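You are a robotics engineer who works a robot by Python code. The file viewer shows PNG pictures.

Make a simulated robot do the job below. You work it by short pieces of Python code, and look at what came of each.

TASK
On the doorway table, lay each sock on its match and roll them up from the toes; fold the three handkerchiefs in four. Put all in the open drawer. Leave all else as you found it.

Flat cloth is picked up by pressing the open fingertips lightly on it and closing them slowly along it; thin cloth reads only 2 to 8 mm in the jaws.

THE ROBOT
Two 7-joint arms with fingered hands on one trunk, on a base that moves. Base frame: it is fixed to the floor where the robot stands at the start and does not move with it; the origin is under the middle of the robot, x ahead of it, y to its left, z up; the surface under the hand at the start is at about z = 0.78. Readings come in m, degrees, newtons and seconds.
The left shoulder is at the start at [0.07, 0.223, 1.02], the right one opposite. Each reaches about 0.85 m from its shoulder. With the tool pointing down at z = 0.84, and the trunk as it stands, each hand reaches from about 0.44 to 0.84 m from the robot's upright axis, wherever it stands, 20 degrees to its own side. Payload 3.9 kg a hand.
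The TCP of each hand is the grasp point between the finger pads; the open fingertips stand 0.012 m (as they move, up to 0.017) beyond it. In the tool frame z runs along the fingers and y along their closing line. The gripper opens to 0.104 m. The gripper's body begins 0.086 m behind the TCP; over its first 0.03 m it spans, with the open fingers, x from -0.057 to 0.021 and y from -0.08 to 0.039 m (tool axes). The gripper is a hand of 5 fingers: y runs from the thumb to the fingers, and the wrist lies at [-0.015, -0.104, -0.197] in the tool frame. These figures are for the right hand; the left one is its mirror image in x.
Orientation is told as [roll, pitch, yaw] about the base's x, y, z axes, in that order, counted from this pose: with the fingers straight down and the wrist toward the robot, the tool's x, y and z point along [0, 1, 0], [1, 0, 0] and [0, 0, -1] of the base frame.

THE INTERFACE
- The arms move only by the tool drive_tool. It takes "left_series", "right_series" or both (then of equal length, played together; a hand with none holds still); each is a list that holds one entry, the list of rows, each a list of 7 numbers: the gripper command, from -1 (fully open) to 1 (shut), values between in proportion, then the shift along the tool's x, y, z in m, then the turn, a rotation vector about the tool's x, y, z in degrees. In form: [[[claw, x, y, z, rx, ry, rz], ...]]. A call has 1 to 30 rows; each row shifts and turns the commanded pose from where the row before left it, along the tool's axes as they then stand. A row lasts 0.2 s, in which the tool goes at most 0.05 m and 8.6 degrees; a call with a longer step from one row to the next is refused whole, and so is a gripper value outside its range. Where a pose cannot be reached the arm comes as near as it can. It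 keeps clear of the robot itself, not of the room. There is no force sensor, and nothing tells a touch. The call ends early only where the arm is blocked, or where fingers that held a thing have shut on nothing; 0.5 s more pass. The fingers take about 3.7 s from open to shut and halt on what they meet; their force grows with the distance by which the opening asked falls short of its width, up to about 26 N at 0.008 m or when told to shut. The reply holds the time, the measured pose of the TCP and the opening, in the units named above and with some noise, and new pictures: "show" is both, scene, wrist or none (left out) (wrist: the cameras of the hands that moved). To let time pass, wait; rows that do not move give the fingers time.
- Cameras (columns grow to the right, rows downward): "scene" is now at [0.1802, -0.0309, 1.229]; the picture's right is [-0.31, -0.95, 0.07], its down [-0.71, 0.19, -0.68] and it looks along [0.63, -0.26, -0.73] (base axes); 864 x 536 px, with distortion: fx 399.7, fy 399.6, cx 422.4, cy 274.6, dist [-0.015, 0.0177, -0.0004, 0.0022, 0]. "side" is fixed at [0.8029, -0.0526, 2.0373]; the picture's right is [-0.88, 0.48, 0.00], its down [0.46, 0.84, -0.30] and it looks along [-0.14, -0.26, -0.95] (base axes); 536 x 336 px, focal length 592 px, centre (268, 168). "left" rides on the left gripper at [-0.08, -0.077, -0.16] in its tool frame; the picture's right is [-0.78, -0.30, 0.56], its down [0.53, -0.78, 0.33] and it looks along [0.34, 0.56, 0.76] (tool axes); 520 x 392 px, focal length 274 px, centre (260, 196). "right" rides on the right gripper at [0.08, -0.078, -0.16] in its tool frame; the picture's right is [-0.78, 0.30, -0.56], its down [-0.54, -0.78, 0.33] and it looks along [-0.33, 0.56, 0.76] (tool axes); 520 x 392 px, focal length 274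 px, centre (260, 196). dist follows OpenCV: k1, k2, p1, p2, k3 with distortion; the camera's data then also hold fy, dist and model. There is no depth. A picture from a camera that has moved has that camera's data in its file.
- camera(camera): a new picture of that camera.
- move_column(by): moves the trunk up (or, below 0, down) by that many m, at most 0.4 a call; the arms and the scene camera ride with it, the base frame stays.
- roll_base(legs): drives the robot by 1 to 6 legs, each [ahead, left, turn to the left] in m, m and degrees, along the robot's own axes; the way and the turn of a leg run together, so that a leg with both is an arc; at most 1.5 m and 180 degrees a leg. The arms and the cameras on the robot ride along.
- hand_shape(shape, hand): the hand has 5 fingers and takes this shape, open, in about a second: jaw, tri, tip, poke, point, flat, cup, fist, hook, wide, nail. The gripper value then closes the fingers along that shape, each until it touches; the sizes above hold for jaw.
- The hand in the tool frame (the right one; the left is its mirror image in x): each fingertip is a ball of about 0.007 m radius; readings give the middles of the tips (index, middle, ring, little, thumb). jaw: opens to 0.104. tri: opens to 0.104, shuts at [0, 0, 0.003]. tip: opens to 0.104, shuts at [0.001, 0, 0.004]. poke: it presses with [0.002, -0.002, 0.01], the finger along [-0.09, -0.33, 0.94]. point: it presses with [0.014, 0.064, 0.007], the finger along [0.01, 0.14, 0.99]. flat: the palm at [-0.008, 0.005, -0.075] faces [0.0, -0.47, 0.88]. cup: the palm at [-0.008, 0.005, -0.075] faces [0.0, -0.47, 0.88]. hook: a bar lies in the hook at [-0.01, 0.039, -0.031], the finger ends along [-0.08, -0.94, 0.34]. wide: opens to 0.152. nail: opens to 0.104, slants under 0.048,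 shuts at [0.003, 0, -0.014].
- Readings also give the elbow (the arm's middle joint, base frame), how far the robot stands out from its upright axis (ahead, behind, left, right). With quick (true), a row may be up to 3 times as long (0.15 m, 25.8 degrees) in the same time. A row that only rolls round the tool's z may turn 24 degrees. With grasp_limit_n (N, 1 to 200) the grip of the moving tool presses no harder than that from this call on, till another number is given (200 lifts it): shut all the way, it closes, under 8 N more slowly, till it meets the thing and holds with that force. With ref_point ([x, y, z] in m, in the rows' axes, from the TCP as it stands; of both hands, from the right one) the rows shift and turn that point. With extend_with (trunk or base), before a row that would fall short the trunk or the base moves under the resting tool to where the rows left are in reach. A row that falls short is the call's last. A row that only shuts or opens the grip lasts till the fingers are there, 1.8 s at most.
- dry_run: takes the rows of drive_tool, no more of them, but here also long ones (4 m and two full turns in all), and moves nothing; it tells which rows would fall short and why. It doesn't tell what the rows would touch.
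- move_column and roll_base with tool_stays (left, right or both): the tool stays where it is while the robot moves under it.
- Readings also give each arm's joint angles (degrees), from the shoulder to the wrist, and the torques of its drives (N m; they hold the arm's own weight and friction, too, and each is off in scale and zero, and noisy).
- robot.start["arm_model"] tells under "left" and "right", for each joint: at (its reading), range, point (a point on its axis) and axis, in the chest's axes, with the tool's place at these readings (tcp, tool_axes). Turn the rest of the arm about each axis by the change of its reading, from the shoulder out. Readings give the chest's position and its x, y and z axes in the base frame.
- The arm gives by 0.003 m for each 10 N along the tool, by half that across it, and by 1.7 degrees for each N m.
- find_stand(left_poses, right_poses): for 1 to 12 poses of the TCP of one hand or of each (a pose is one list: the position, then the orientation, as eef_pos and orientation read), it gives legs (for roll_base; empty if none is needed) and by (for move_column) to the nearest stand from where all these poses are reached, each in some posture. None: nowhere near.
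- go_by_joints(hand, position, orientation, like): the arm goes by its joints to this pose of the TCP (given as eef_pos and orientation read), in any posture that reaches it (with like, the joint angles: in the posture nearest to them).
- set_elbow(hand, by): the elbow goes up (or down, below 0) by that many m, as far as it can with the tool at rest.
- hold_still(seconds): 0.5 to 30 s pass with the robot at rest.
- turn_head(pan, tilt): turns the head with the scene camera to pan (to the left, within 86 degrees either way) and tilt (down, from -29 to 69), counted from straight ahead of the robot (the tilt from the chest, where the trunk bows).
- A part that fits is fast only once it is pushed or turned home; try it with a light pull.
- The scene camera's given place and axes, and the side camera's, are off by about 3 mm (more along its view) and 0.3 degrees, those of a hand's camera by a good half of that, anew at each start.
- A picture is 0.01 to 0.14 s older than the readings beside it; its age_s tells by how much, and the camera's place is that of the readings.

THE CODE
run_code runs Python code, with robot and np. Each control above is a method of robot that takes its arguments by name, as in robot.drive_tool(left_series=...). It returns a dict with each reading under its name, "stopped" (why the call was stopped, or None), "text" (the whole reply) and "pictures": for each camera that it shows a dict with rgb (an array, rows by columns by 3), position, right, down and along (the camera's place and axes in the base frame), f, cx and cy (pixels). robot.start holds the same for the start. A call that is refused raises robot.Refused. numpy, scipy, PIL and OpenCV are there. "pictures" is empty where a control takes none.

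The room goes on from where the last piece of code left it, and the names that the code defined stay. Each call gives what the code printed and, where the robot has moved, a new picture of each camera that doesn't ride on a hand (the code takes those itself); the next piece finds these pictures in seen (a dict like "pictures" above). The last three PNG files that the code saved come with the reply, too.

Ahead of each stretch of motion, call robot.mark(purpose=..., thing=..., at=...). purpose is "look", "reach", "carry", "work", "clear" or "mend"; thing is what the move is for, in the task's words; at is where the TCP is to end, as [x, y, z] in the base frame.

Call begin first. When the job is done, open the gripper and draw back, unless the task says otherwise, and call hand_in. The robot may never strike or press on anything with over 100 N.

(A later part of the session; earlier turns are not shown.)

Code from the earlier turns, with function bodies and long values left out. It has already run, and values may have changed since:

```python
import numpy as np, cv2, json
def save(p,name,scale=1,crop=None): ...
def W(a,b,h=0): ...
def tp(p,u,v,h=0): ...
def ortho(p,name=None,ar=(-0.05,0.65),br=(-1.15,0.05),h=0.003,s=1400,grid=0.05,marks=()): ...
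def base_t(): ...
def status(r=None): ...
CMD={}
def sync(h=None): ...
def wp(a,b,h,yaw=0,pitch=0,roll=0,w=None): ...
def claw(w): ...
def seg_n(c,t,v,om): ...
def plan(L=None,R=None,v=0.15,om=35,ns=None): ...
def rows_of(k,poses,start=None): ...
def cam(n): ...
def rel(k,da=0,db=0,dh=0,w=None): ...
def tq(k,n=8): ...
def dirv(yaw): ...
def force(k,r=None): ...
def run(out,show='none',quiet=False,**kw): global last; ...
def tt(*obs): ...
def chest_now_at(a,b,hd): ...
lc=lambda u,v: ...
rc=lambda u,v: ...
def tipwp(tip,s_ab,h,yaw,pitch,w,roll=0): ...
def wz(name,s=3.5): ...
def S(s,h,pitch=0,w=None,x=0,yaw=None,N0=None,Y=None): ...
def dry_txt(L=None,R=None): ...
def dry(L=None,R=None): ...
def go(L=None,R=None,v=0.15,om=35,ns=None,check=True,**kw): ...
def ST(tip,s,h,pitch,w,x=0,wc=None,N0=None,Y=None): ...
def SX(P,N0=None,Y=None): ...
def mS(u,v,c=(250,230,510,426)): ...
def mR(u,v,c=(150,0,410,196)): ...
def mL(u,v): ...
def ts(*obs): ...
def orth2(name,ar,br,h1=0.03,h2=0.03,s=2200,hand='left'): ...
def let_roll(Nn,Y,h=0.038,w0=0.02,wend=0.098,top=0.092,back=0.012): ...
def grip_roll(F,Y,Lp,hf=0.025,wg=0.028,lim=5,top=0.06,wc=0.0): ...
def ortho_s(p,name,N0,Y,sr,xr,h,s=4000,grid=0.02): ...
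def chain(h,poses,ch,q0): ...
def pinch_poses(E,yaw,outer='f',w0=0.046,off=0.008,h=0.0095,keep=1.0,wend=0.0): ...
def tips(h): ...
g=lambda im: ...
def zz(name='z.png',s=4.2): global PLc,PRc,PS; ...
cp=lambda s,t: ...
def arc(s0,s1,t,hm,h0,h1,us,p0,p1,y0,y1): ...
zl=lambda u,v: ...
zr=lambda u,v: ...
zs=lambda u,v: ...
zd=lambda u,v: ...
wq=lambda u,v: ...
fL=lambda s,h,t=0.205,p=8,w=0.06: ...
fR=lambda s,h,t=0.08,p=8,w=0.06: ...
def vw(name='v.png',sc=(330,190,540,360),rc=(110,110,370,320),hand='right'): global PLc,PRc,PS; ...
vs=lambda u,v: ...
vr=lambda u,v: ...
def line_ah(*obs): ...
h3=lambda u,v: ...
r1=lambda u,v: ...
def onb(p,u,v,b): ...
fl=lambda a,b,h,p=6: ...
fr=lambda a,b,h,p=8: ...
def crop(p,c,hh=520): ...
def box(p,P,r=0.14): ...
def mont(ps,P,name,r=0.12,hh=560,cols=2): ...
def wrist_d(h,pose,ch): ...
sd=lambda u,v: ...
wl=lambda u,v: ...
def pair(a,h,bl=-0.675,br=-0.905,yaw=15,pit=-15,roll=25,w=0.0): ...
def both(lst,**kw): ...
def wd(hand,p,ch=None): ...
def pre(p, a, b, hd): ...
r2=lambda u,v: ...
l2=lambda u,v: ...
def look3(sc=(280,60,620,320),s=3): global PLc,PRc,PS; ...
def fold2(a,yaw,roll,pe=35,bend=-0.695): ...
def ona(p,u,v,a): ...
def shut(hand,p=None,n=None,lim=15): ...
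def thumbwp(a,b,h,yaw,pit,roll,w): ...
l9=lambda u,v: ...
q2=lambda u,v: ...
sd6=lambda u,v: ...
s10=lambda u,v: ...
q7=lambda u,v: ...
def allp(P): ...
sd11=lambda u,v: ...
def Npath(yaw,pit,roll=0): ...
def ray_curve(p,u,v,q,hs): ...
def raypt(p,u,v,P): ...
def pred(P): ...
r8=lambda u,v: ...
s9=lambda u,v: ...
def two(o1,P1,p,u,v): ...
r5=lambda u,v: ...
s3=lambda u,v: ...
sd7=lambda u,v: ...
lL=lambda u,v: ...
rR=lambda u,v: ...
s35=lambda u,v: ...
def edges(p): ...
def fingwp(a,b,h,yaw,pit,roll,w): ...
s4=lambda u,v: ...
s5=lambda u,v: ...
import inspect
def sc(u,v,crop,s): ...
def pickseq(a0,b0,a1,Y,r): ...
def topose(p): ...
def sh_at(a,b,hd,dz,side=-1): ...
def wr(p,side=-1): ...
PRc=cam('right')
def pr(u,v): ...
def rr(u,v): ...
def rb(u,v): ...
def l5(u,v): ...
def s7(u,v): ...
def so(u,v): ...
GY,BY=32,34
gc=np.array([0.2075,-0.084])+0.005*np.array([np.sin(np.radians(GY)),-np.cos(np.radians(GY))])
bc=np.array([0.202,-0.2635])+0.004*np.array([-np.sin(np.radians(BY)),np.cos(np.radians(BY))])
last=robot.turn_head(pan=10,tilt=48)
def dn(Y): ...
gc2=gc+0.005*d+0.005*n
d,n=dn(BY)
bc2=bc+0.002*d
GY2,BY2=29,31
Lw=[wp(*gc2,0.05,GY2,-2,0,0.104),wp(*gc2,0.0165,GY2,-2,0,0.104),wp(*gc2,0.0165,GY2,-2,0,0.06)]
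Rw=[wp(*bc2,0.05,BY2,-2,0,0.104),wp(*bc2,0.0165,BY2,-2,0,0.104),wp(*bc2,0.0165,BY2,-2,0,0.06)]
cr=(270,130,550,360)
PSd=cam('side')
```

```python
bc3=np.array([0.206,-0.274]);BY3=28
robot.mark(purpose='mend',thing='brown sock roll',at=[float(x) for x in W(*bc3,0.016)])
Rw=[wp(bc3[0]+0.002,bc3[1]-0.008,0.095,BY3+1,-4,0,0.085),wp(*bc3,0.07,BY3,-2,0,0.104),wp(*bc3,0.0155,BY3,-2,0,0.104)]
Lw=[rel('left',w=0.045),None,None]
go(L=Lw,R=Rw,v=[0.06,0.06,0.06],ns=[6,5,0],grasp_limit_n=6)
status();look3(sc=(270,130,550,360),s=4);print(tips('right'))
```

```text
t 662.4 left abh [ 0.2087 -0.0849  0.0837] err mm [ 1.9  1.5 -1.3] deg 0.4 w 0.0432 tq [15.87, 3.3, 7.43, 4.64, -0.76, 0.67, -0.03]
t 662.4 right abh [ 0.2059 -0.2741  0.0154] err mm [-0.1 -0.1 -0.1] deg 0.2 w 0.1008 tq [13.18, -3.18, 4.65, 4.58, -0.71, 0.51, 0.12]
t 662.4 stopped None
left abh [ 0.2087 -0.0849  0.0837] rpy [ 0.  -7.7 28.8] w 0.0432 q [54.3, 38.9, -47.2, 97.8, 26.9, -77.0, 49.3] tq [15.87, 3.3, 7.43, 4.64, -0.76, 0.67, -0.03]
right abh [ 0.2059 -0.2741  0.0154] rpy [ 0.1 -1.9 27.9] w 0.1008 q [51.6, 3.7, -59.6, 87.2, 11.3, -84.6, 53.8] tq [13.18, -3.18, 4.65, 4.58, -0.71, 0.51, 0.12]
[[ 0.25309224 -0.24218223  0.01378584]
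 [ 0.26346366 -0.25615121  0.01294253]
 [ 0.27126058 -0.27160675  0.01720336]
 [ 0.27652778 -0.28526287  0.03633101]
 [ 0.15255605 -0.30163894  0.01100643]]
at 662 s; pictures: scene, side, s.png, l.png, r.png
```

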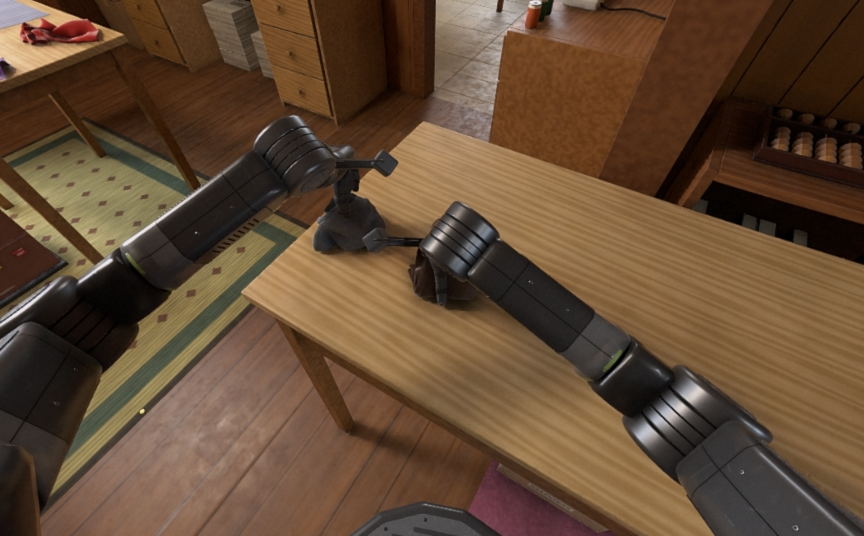

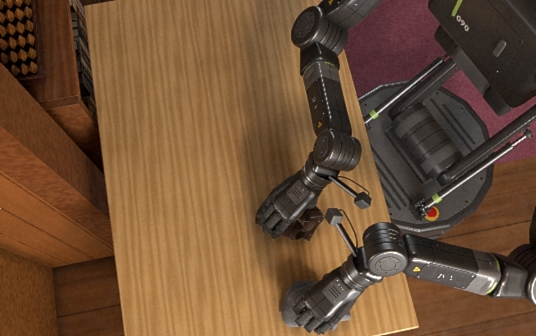

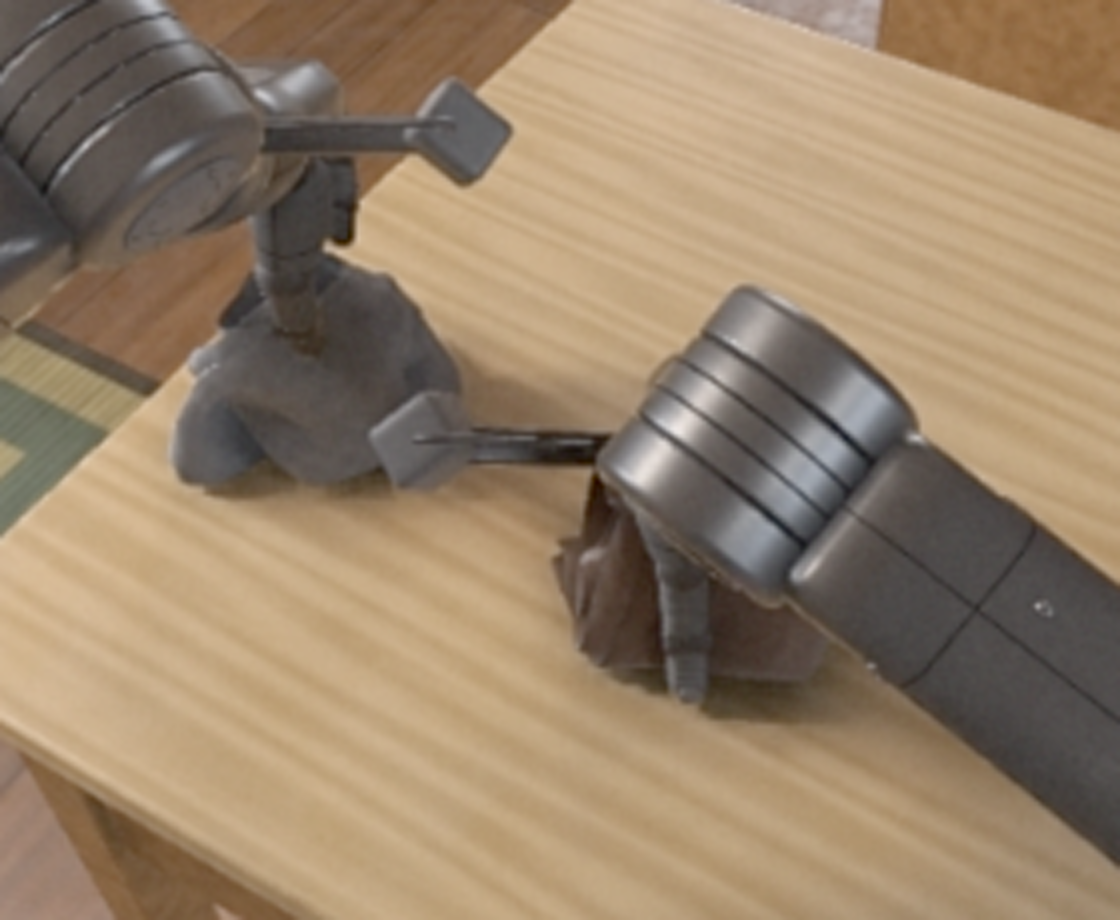

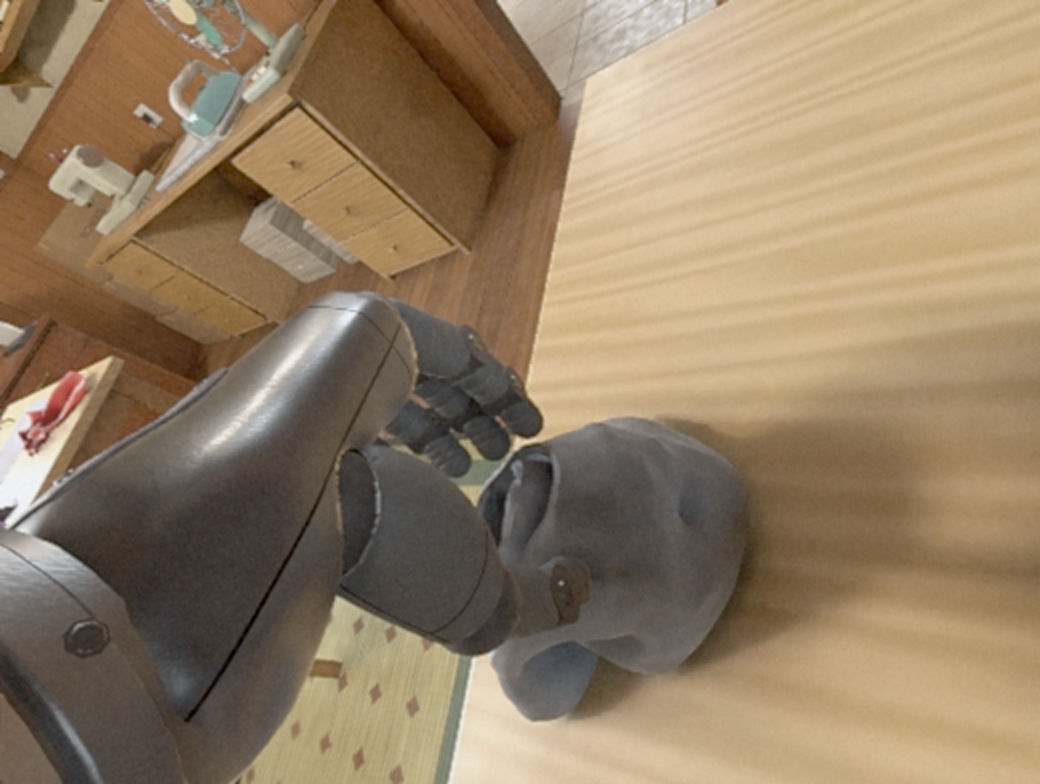

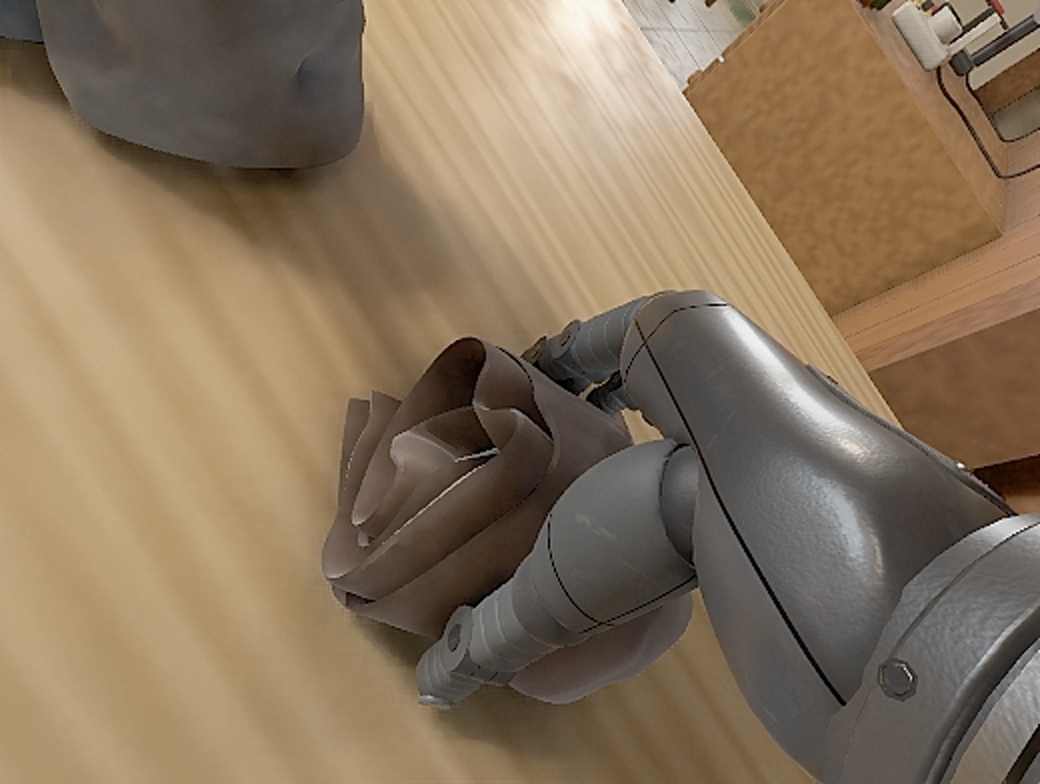

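```python
PS=cam('scene');PLc=cam('left');PRc=cam('right');PSd=cam('side')
def br(im,gam=0.6):
    x=np.asarray(im).astype(float)/255;return (np.clip(x**gam*1.1,0,1)*255).astype(np.uint8)
save(br(PLc['rgb']),'l.png',6,(215,190,390,375))
save(br(PS['rgb']),'s.png',10,(300,180,400,270))
save(br(PSd['rgb']),'d.png',10,(260,260,370,336))
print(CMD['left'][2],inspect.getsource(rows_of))
print(tips('left'))
```

```text
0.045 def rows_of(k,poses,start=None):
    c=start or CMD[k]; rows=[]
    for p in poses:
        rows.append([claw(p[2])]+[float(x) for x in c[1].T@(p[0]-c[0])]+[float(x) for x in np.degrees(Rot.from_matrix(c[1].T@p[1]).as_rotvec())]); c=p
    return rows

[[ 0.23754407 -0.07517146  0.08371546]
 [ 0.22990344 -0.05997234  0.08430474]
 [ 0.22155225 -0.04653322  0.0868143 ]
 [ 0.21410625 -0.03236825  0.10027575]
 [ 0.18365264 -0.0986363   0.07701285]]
at 662 s; pictures: l.png, s.png, d.png
```

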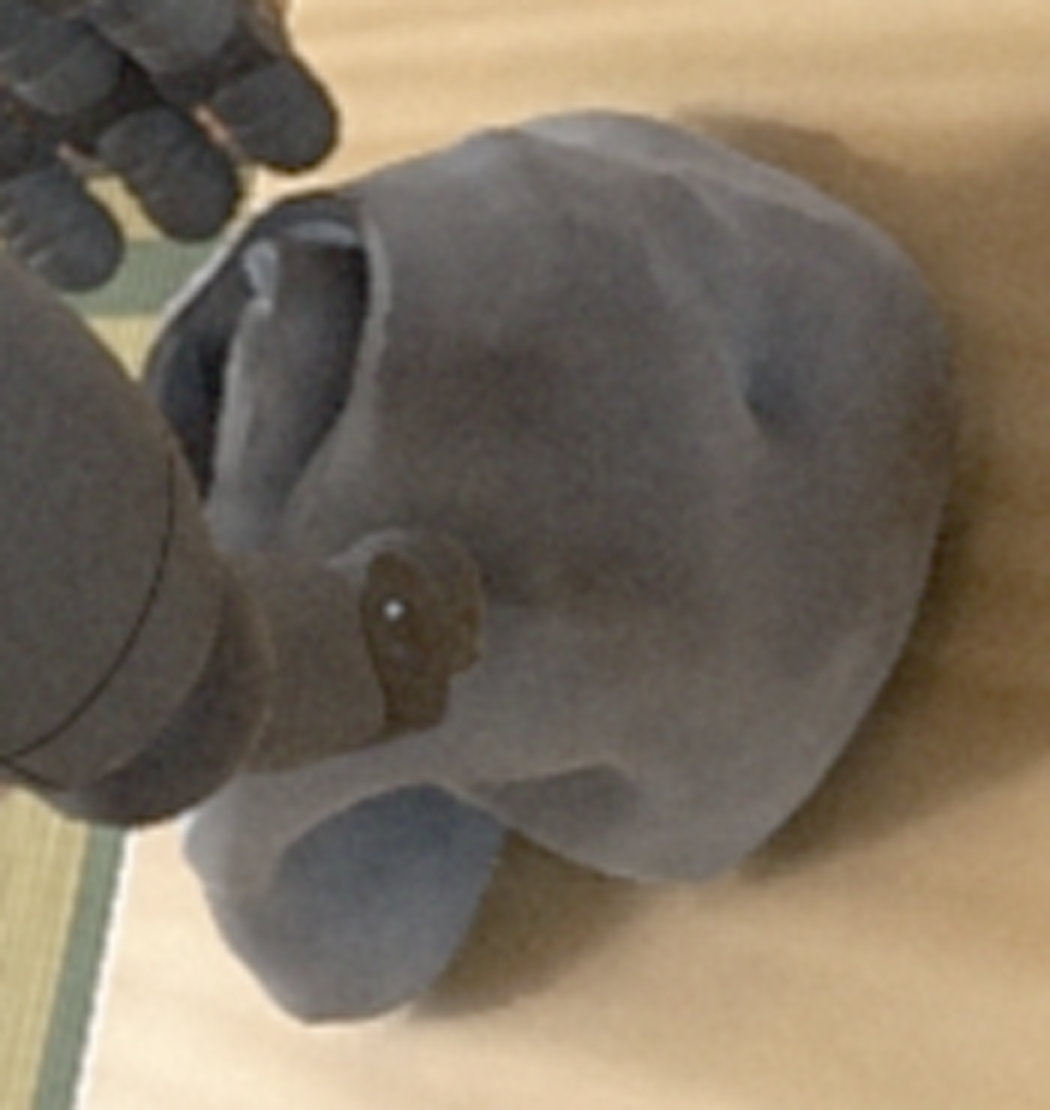

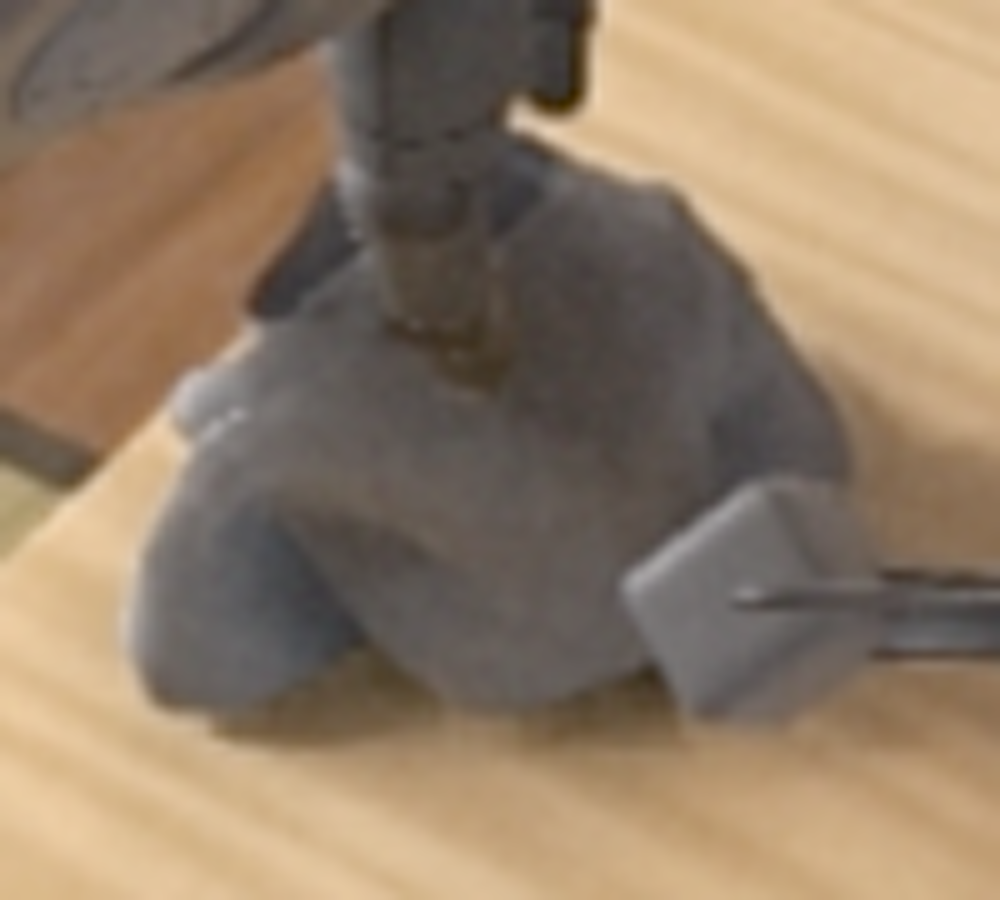

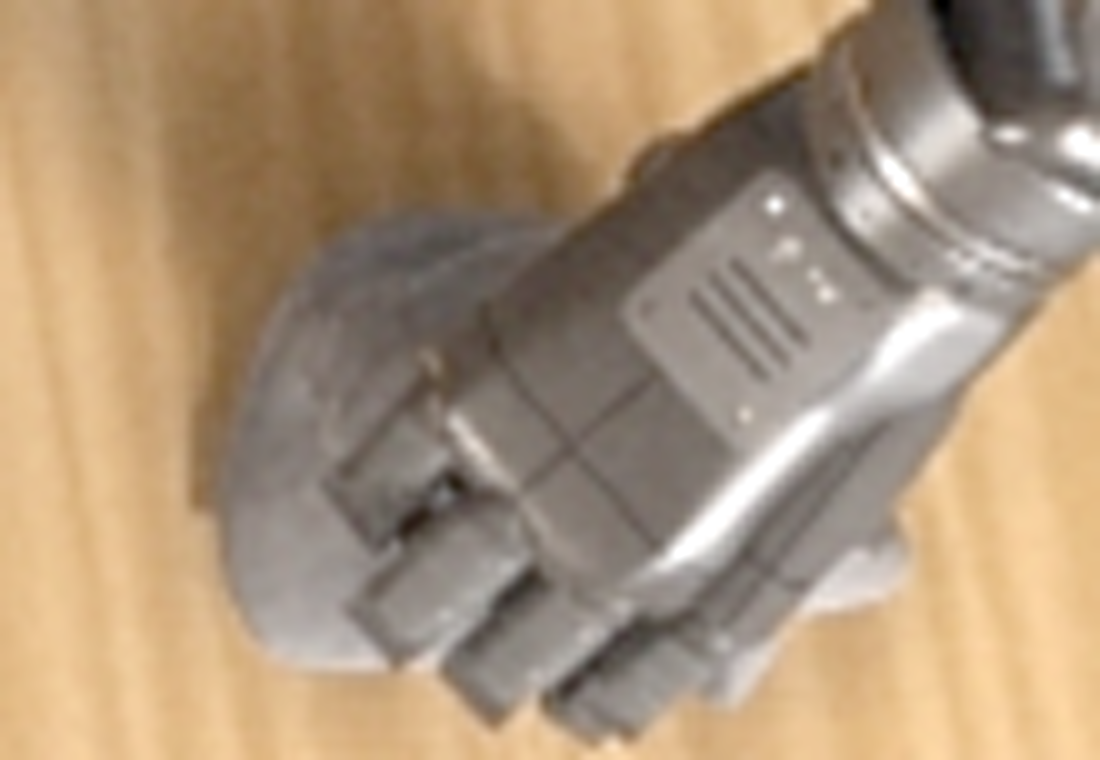

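```python
robot.mark(purpose='mend',thing='grey sock roll',at=[float(x) for x in W(0.12,-0.005,0.14)])
PL_a=PLc
go(L=[wp(0.203,-0.085,0.115,29,-5,0,0.06),wp(0.12,-0.005,0.14,20,0,0,0.1)],v=0.1)
PS=cam('scene');PLc=cam('left');PRc=cam('right');PSd=cam('side')
save(br(PLc['rgb'],0.7),'l.png',2)
save(br(PS['rgb'],0.7),'s.png',10,(300,180,400,270))
save(br(PSd['rgb'],0.8),'d.png',10,(260,260,370,336))
```

```text
t 665.1 left abh [ 0.1217 -0.0031  0.1386] err mm [ 1.7  1.9 -1.4] deg 0.3 w 0.0976 tq [14.15, 5.57, 7.71, 3.26, -0.54, 0.69, 0.02]
at 665 s; pictures: scene, side, l.png, s.png, d.png
```

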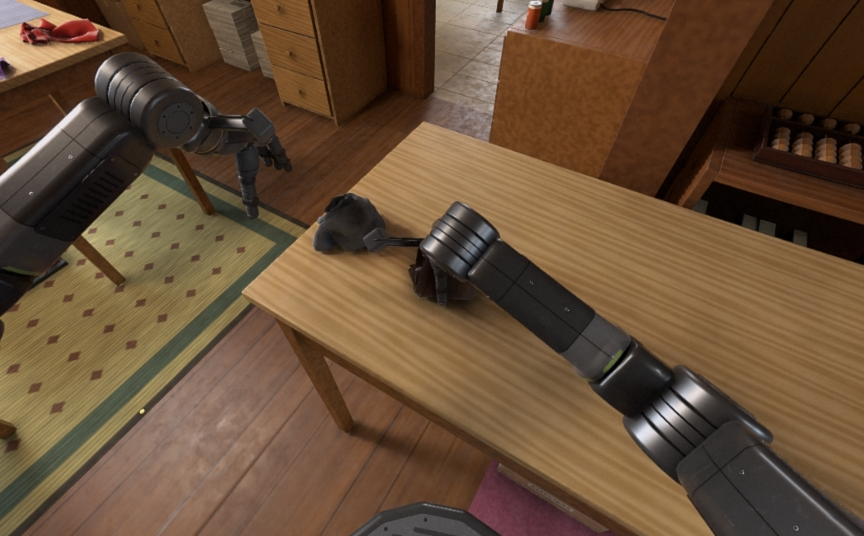

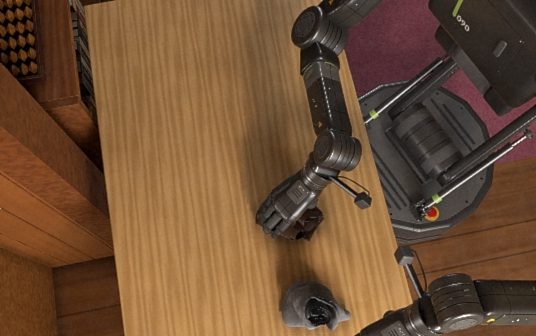

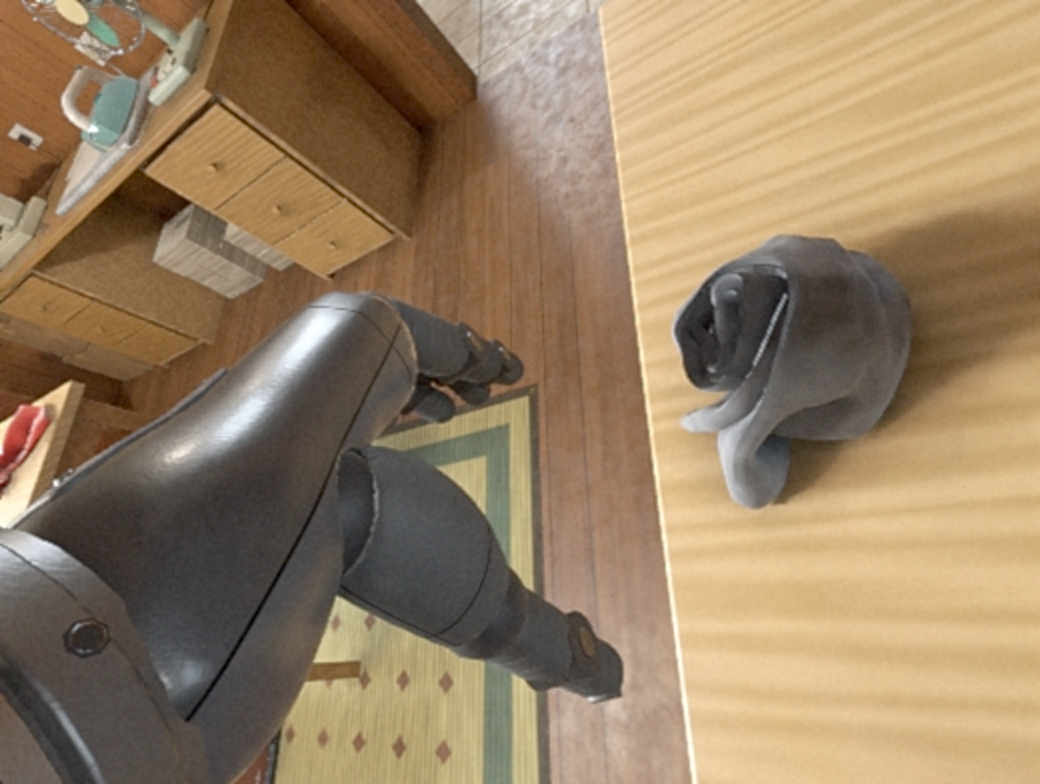

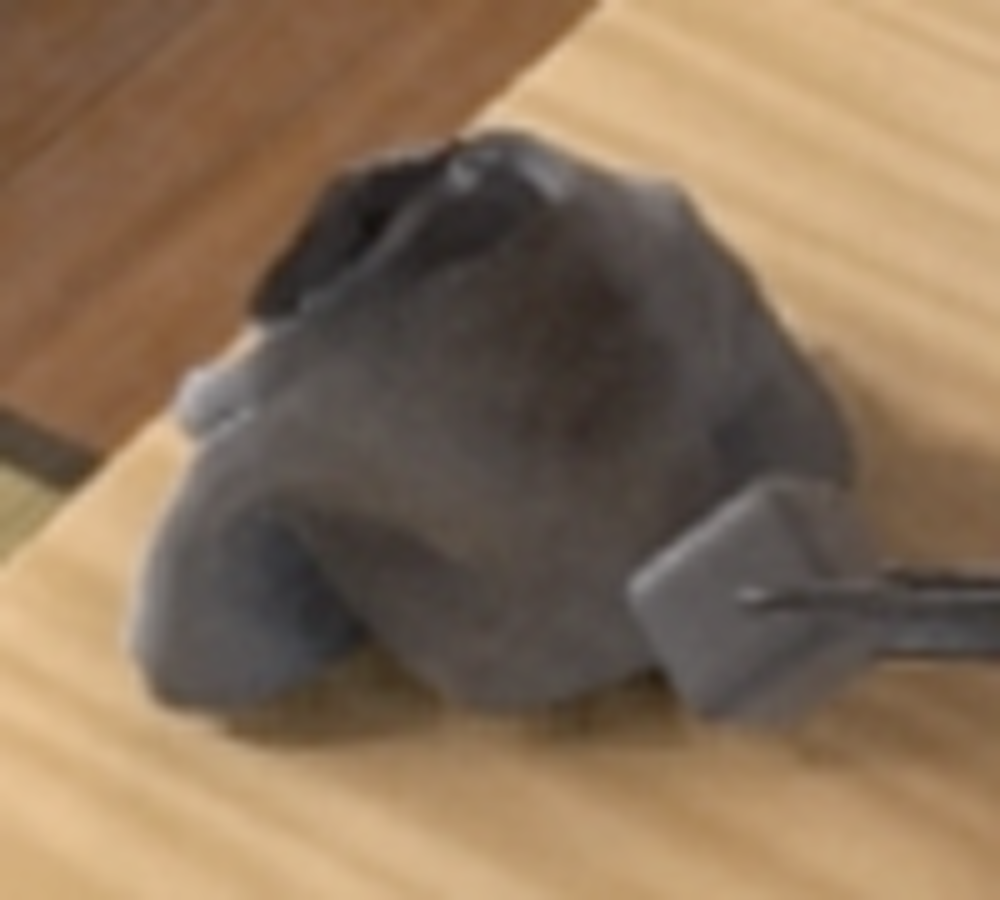

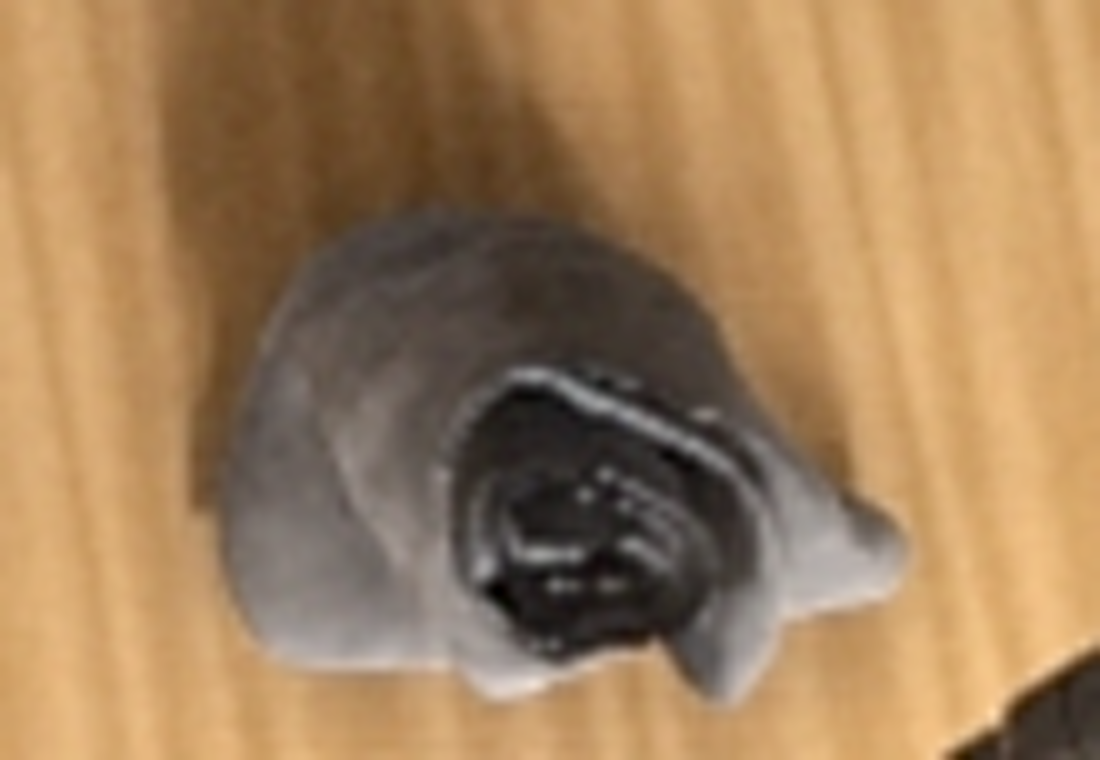

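```python
def s10(u,v): return (PS,300+u/10,180+v/10)
def d10(u,v): return (PSd,260+u/10,260+v/10)
save(br(PLc['rgb'],0.6),'l.png',7,(325,110,465,262))
print('outer cuff corner');tt(l2(752,505),s10(180,705),d10(905,560))
print('inner cuff corner');tt(l2(682,424),s10(178,410),d10(725,700))
print('ring right');tt(l2(788,290),s10(555,195),d10(520,372))
print('ring near-left');tt(l2(698,386),s10(250,318),d10(665,642))
print('ring far-left');tt(l2(672,325),s10(335,180),d10(555,660))
print('base near');tt(l2(855,437),s10(510,708))
print('base outline from above',[np.round(tp(*d10(u,v),0.015),3) for u,v in ((225,560),(270,330),(430,208),(600,230),(710,320),(280,665))])
print('ring outline from above',[np.round(tp(*d10(u,v),0.08),3) for u,v in ((450,480),(520,372),(650,420),(770,500),(665,642),(555,660),(480,590))])
print('ear',np.round(tp(*d10(500,698),0.05),3))
ortho(PSd,'o.png',ar=(0.10,0.32),br=(-0.2,0.02),h=0.04,s=4000,grid=0.02)
```

```text
outer cuff corner
[ 0.134  -0.0501  0.0063] [1.2 1.6 2.2]
inner cuff corner
[ 0.1756 -0.0278  0.0338] [1.1 2.6 2.3]
ring right
[ 0.2072 -0.0948  0.0867] [5.5 4.4 1.5]
ring near-left
[ 0.1865 -0.0417  0.0532] [3.2 3.3 2.4]
ring far-left
[ 0.2118 -0.0415  0.0688] [0.5 0.9 0.8]
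base near
[ 0.1634 -0.1023  0.0042] [2.6 2.6]
base outline from above [array([ 0.269, -0.076,  0.015]), array([ 0.251, -0.119,  0.015]), array([ 0.213, -0.137,  0.015]), array([ 0.18 , -0.126,  0.015]), array([ 0.161, -0.104,  0.015]), array([ 0.262, -0.054,  0.015])]
ring outline from above [array([ 0.226, -0.079,  0.08 ]), array([ 0.208, -0.096,  0.08 ]), array([ 0.185, -0.082,  0.08 ]), array([ 0.166, -0.063,  0.08 ]), array([ 0.192, -0.041,  0.08 ]), array([ 0.213, -0.042,  0.08 ]), array([ 0.224, -0.057,  0.08 ])]
ear [ 0.223 -0.038  0.05 ]
at 665 s; pictures: l.png, o.png
```

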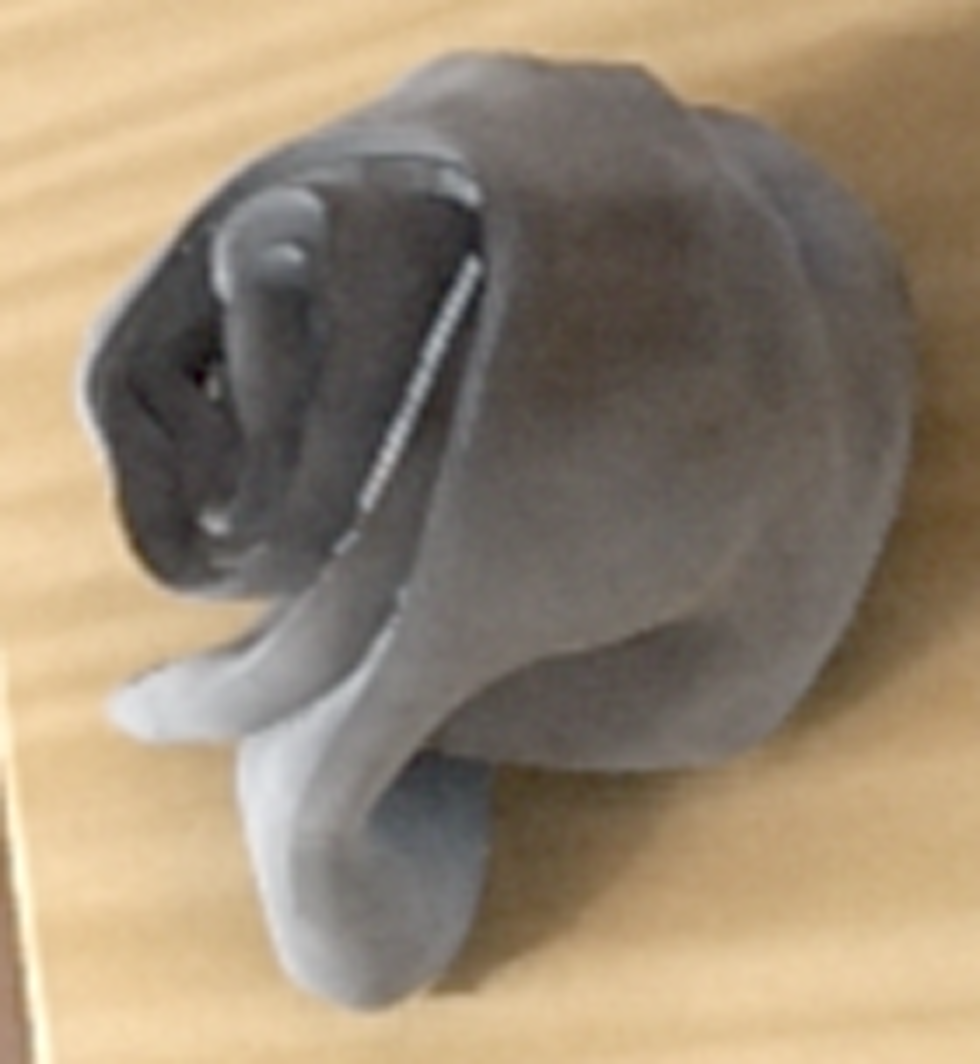

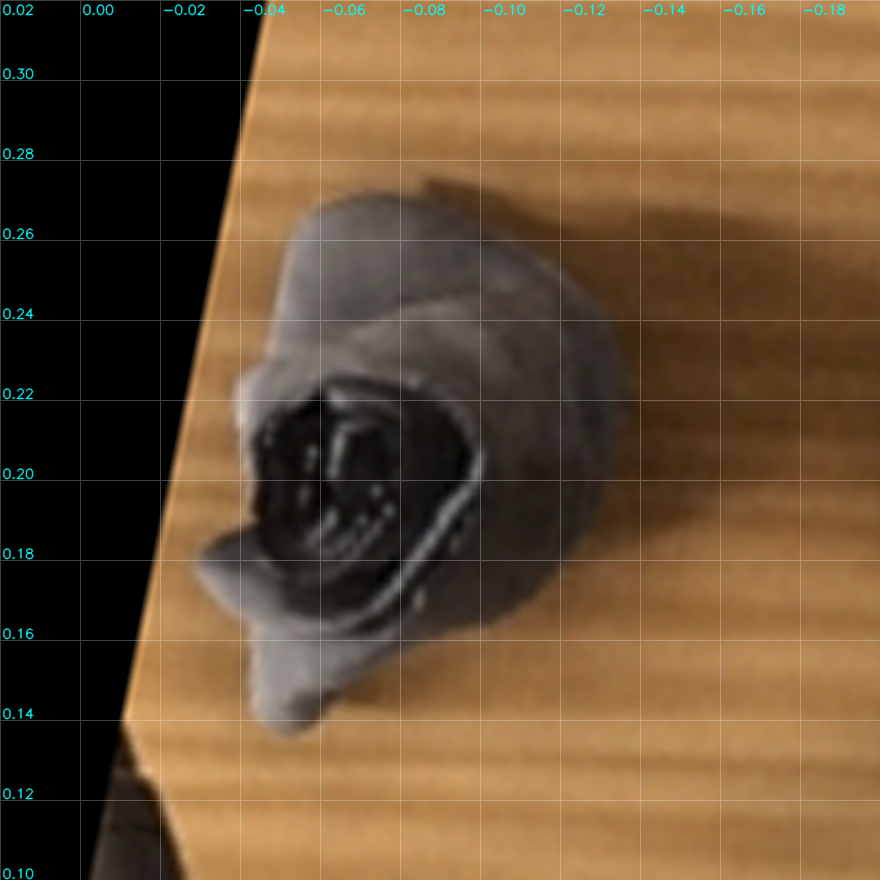

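```python
robot.mark(purpose='reach',thing='brown sock roll',at=[float(x) for x in W(*bc3,0.016)])
go(R=[wp(*bc3,0.0165,BY3,-2,0,0.04),wp(*bc3,0.0165,BY3,-2,0,0.0)],ns=[12,4],grasp_limit_n=5)
status();look3(sc=(270,150,550,360),s=4);print(tips('right'))
```

```text
t 668.8 right abh [ 0.2059 -0.2742  0.0162] err mm [-0.1 -0.2 -0.3] deg 0.2 w 0.0928 tq [13.67, -3.35, 4.88, 4.46, -0.63, 0.47, 0.07]
t 668.8 stopped None
left abh [ 0.1218 -0.0032  0.1385] rpy [ 0.1 -0.2 19.9] w 0.0996 q [54.9, 56.6, -38.0, 100.7, 53.7, -77.3, 28.7] tq [13.73, 6.04, 7.92, 3.46, -0.47, 0.78, 0.0]
right abh [ 0.2059 -0.2742  0.0162] rpy [ 0.1 -1.9 27.9] w 0.0928 q [51.6, 3.8, -59.6, 87.4, 11.4, -84.7, 53.7] tq [13.67, -3.35, 4.88, 4.46, -0.63, 0.47, 0.07]
[[ 0.24318202 -0.24932421  0.01088369]
 [ 0.25799611 -0.25913799  0.01404001]
 [ 0.26198041 -0.27525319  0.01758058]
 [ 0.26882834 -0.2898741   0.03233439]
 [ 0.16430631 -0.29573033  0.01004494]]
at 669 s; pictures: scene, side, s.png, l.png, r.png
```

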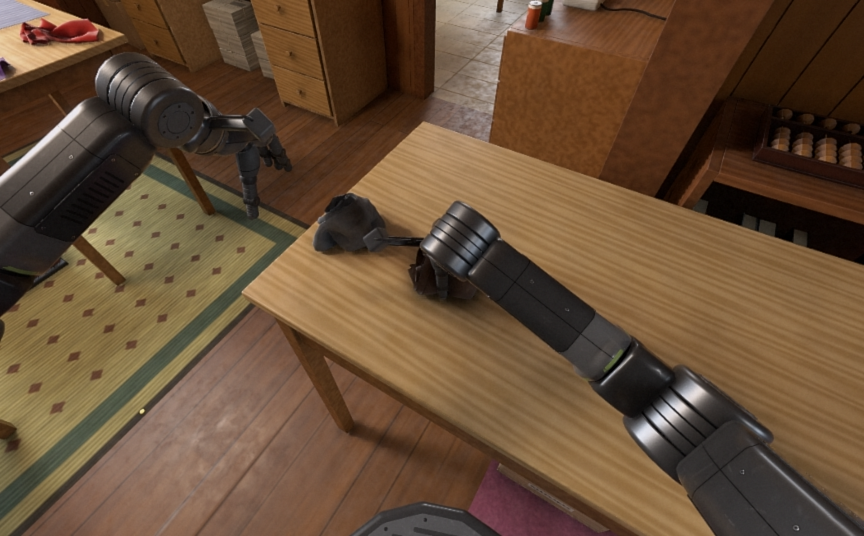

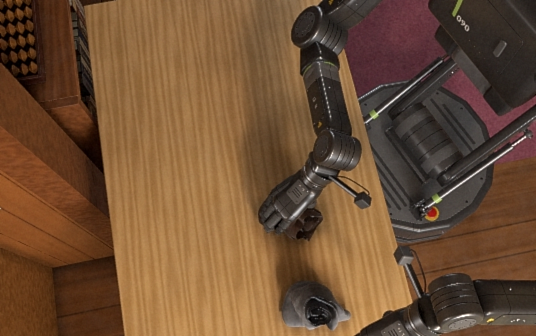

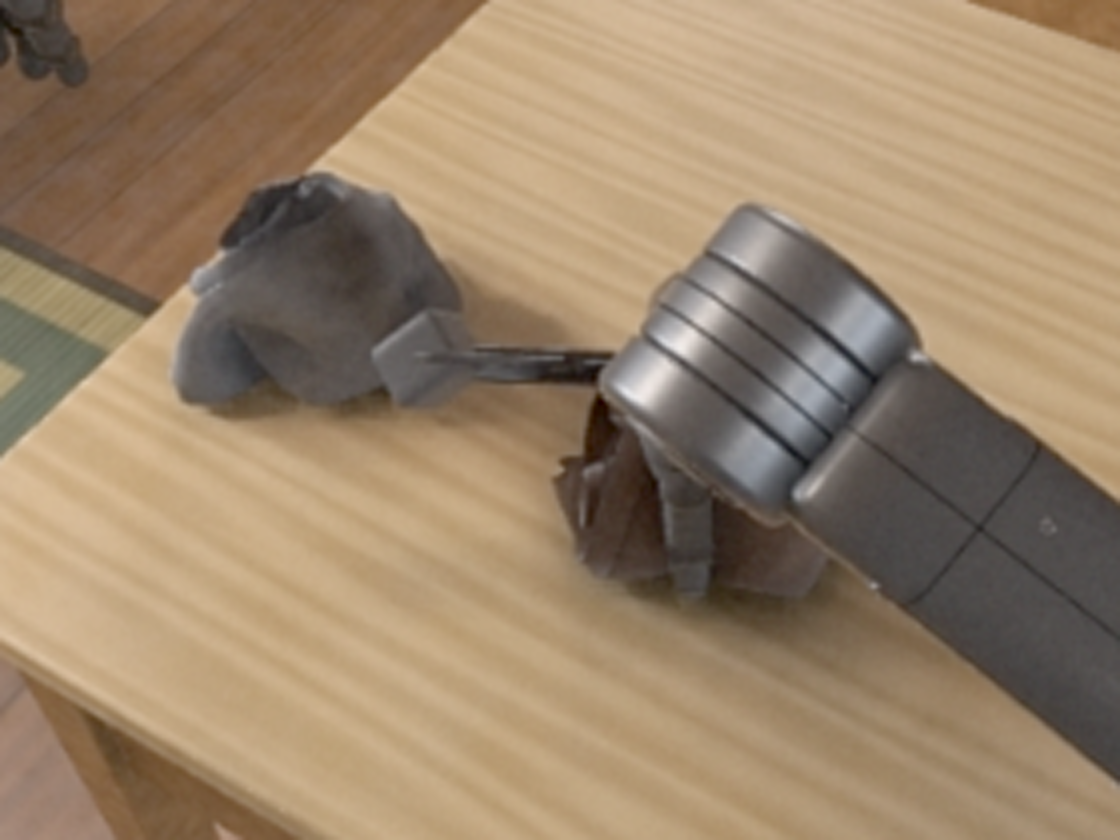

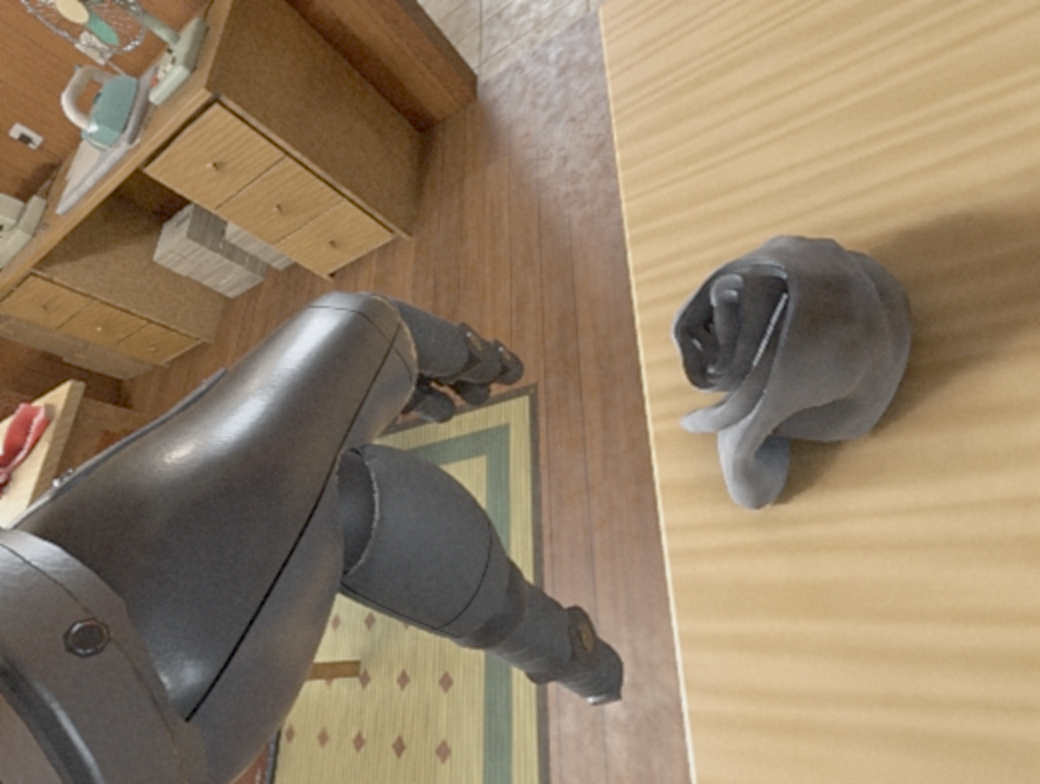

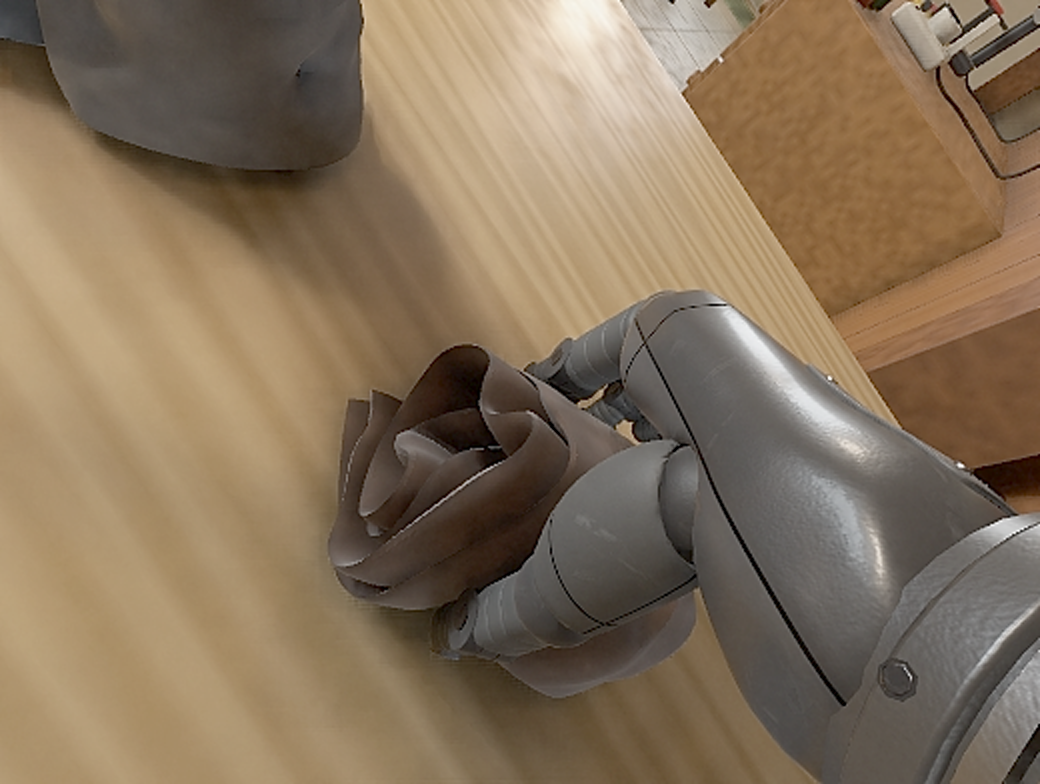

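```python
go(R=[wp(*bc3,0.0165,BY3,-2,0,0.0)],ns=[5],grasp_limit_n=12)
status();look3(sc=(270,150,550,360),s=4);print(tips('right'))
```

```text
t 671.2 right abh [ 0.2059 -0.2742  0.0161] err mm [-0.1 -0.2 -0.4] deg 0.2 w 0.0448 tq [13.73, -3.33, 4.92, 4.3, -0.61, 0.51, 0.07]
t 671.2 stopped None
left abh [ 0.1218 -0.0032  0.1385] rpy [ 0.1 -0.2 19.9] w 0.0996 q [54.9, 56.6, -38.0, 100.7, 53.7, -77.3, 28.7] tq [13.68, 6.08, 7.97, 3.45, -0.45, 0.77, -0.02]
right abh [ 0.2059 -0.2742  0.0161] rpy [ 0.1 -1.9 27.9] w 0.0448 q [51.6, 3.8, -59.6, 87.4, 11.4, -84.7, 53.7] tq [13.73, -3.33, 4.92, 4.3, -0.61, 0.51, 0.07]
[[ 0.22794862 -0.25649216  0.0140293 ]
 [ 0.24097696 -0.2675836   0.01341088]
 [ 0.24771186 -0.28393853  0.01642542]
 [ 0.25388964 -0.2961917   0.02769861]
 [ 0.18633393 -0.28271718  0.01469697]]
at 671 s; pictures: scene, side, s.png, l.png, r.png
```

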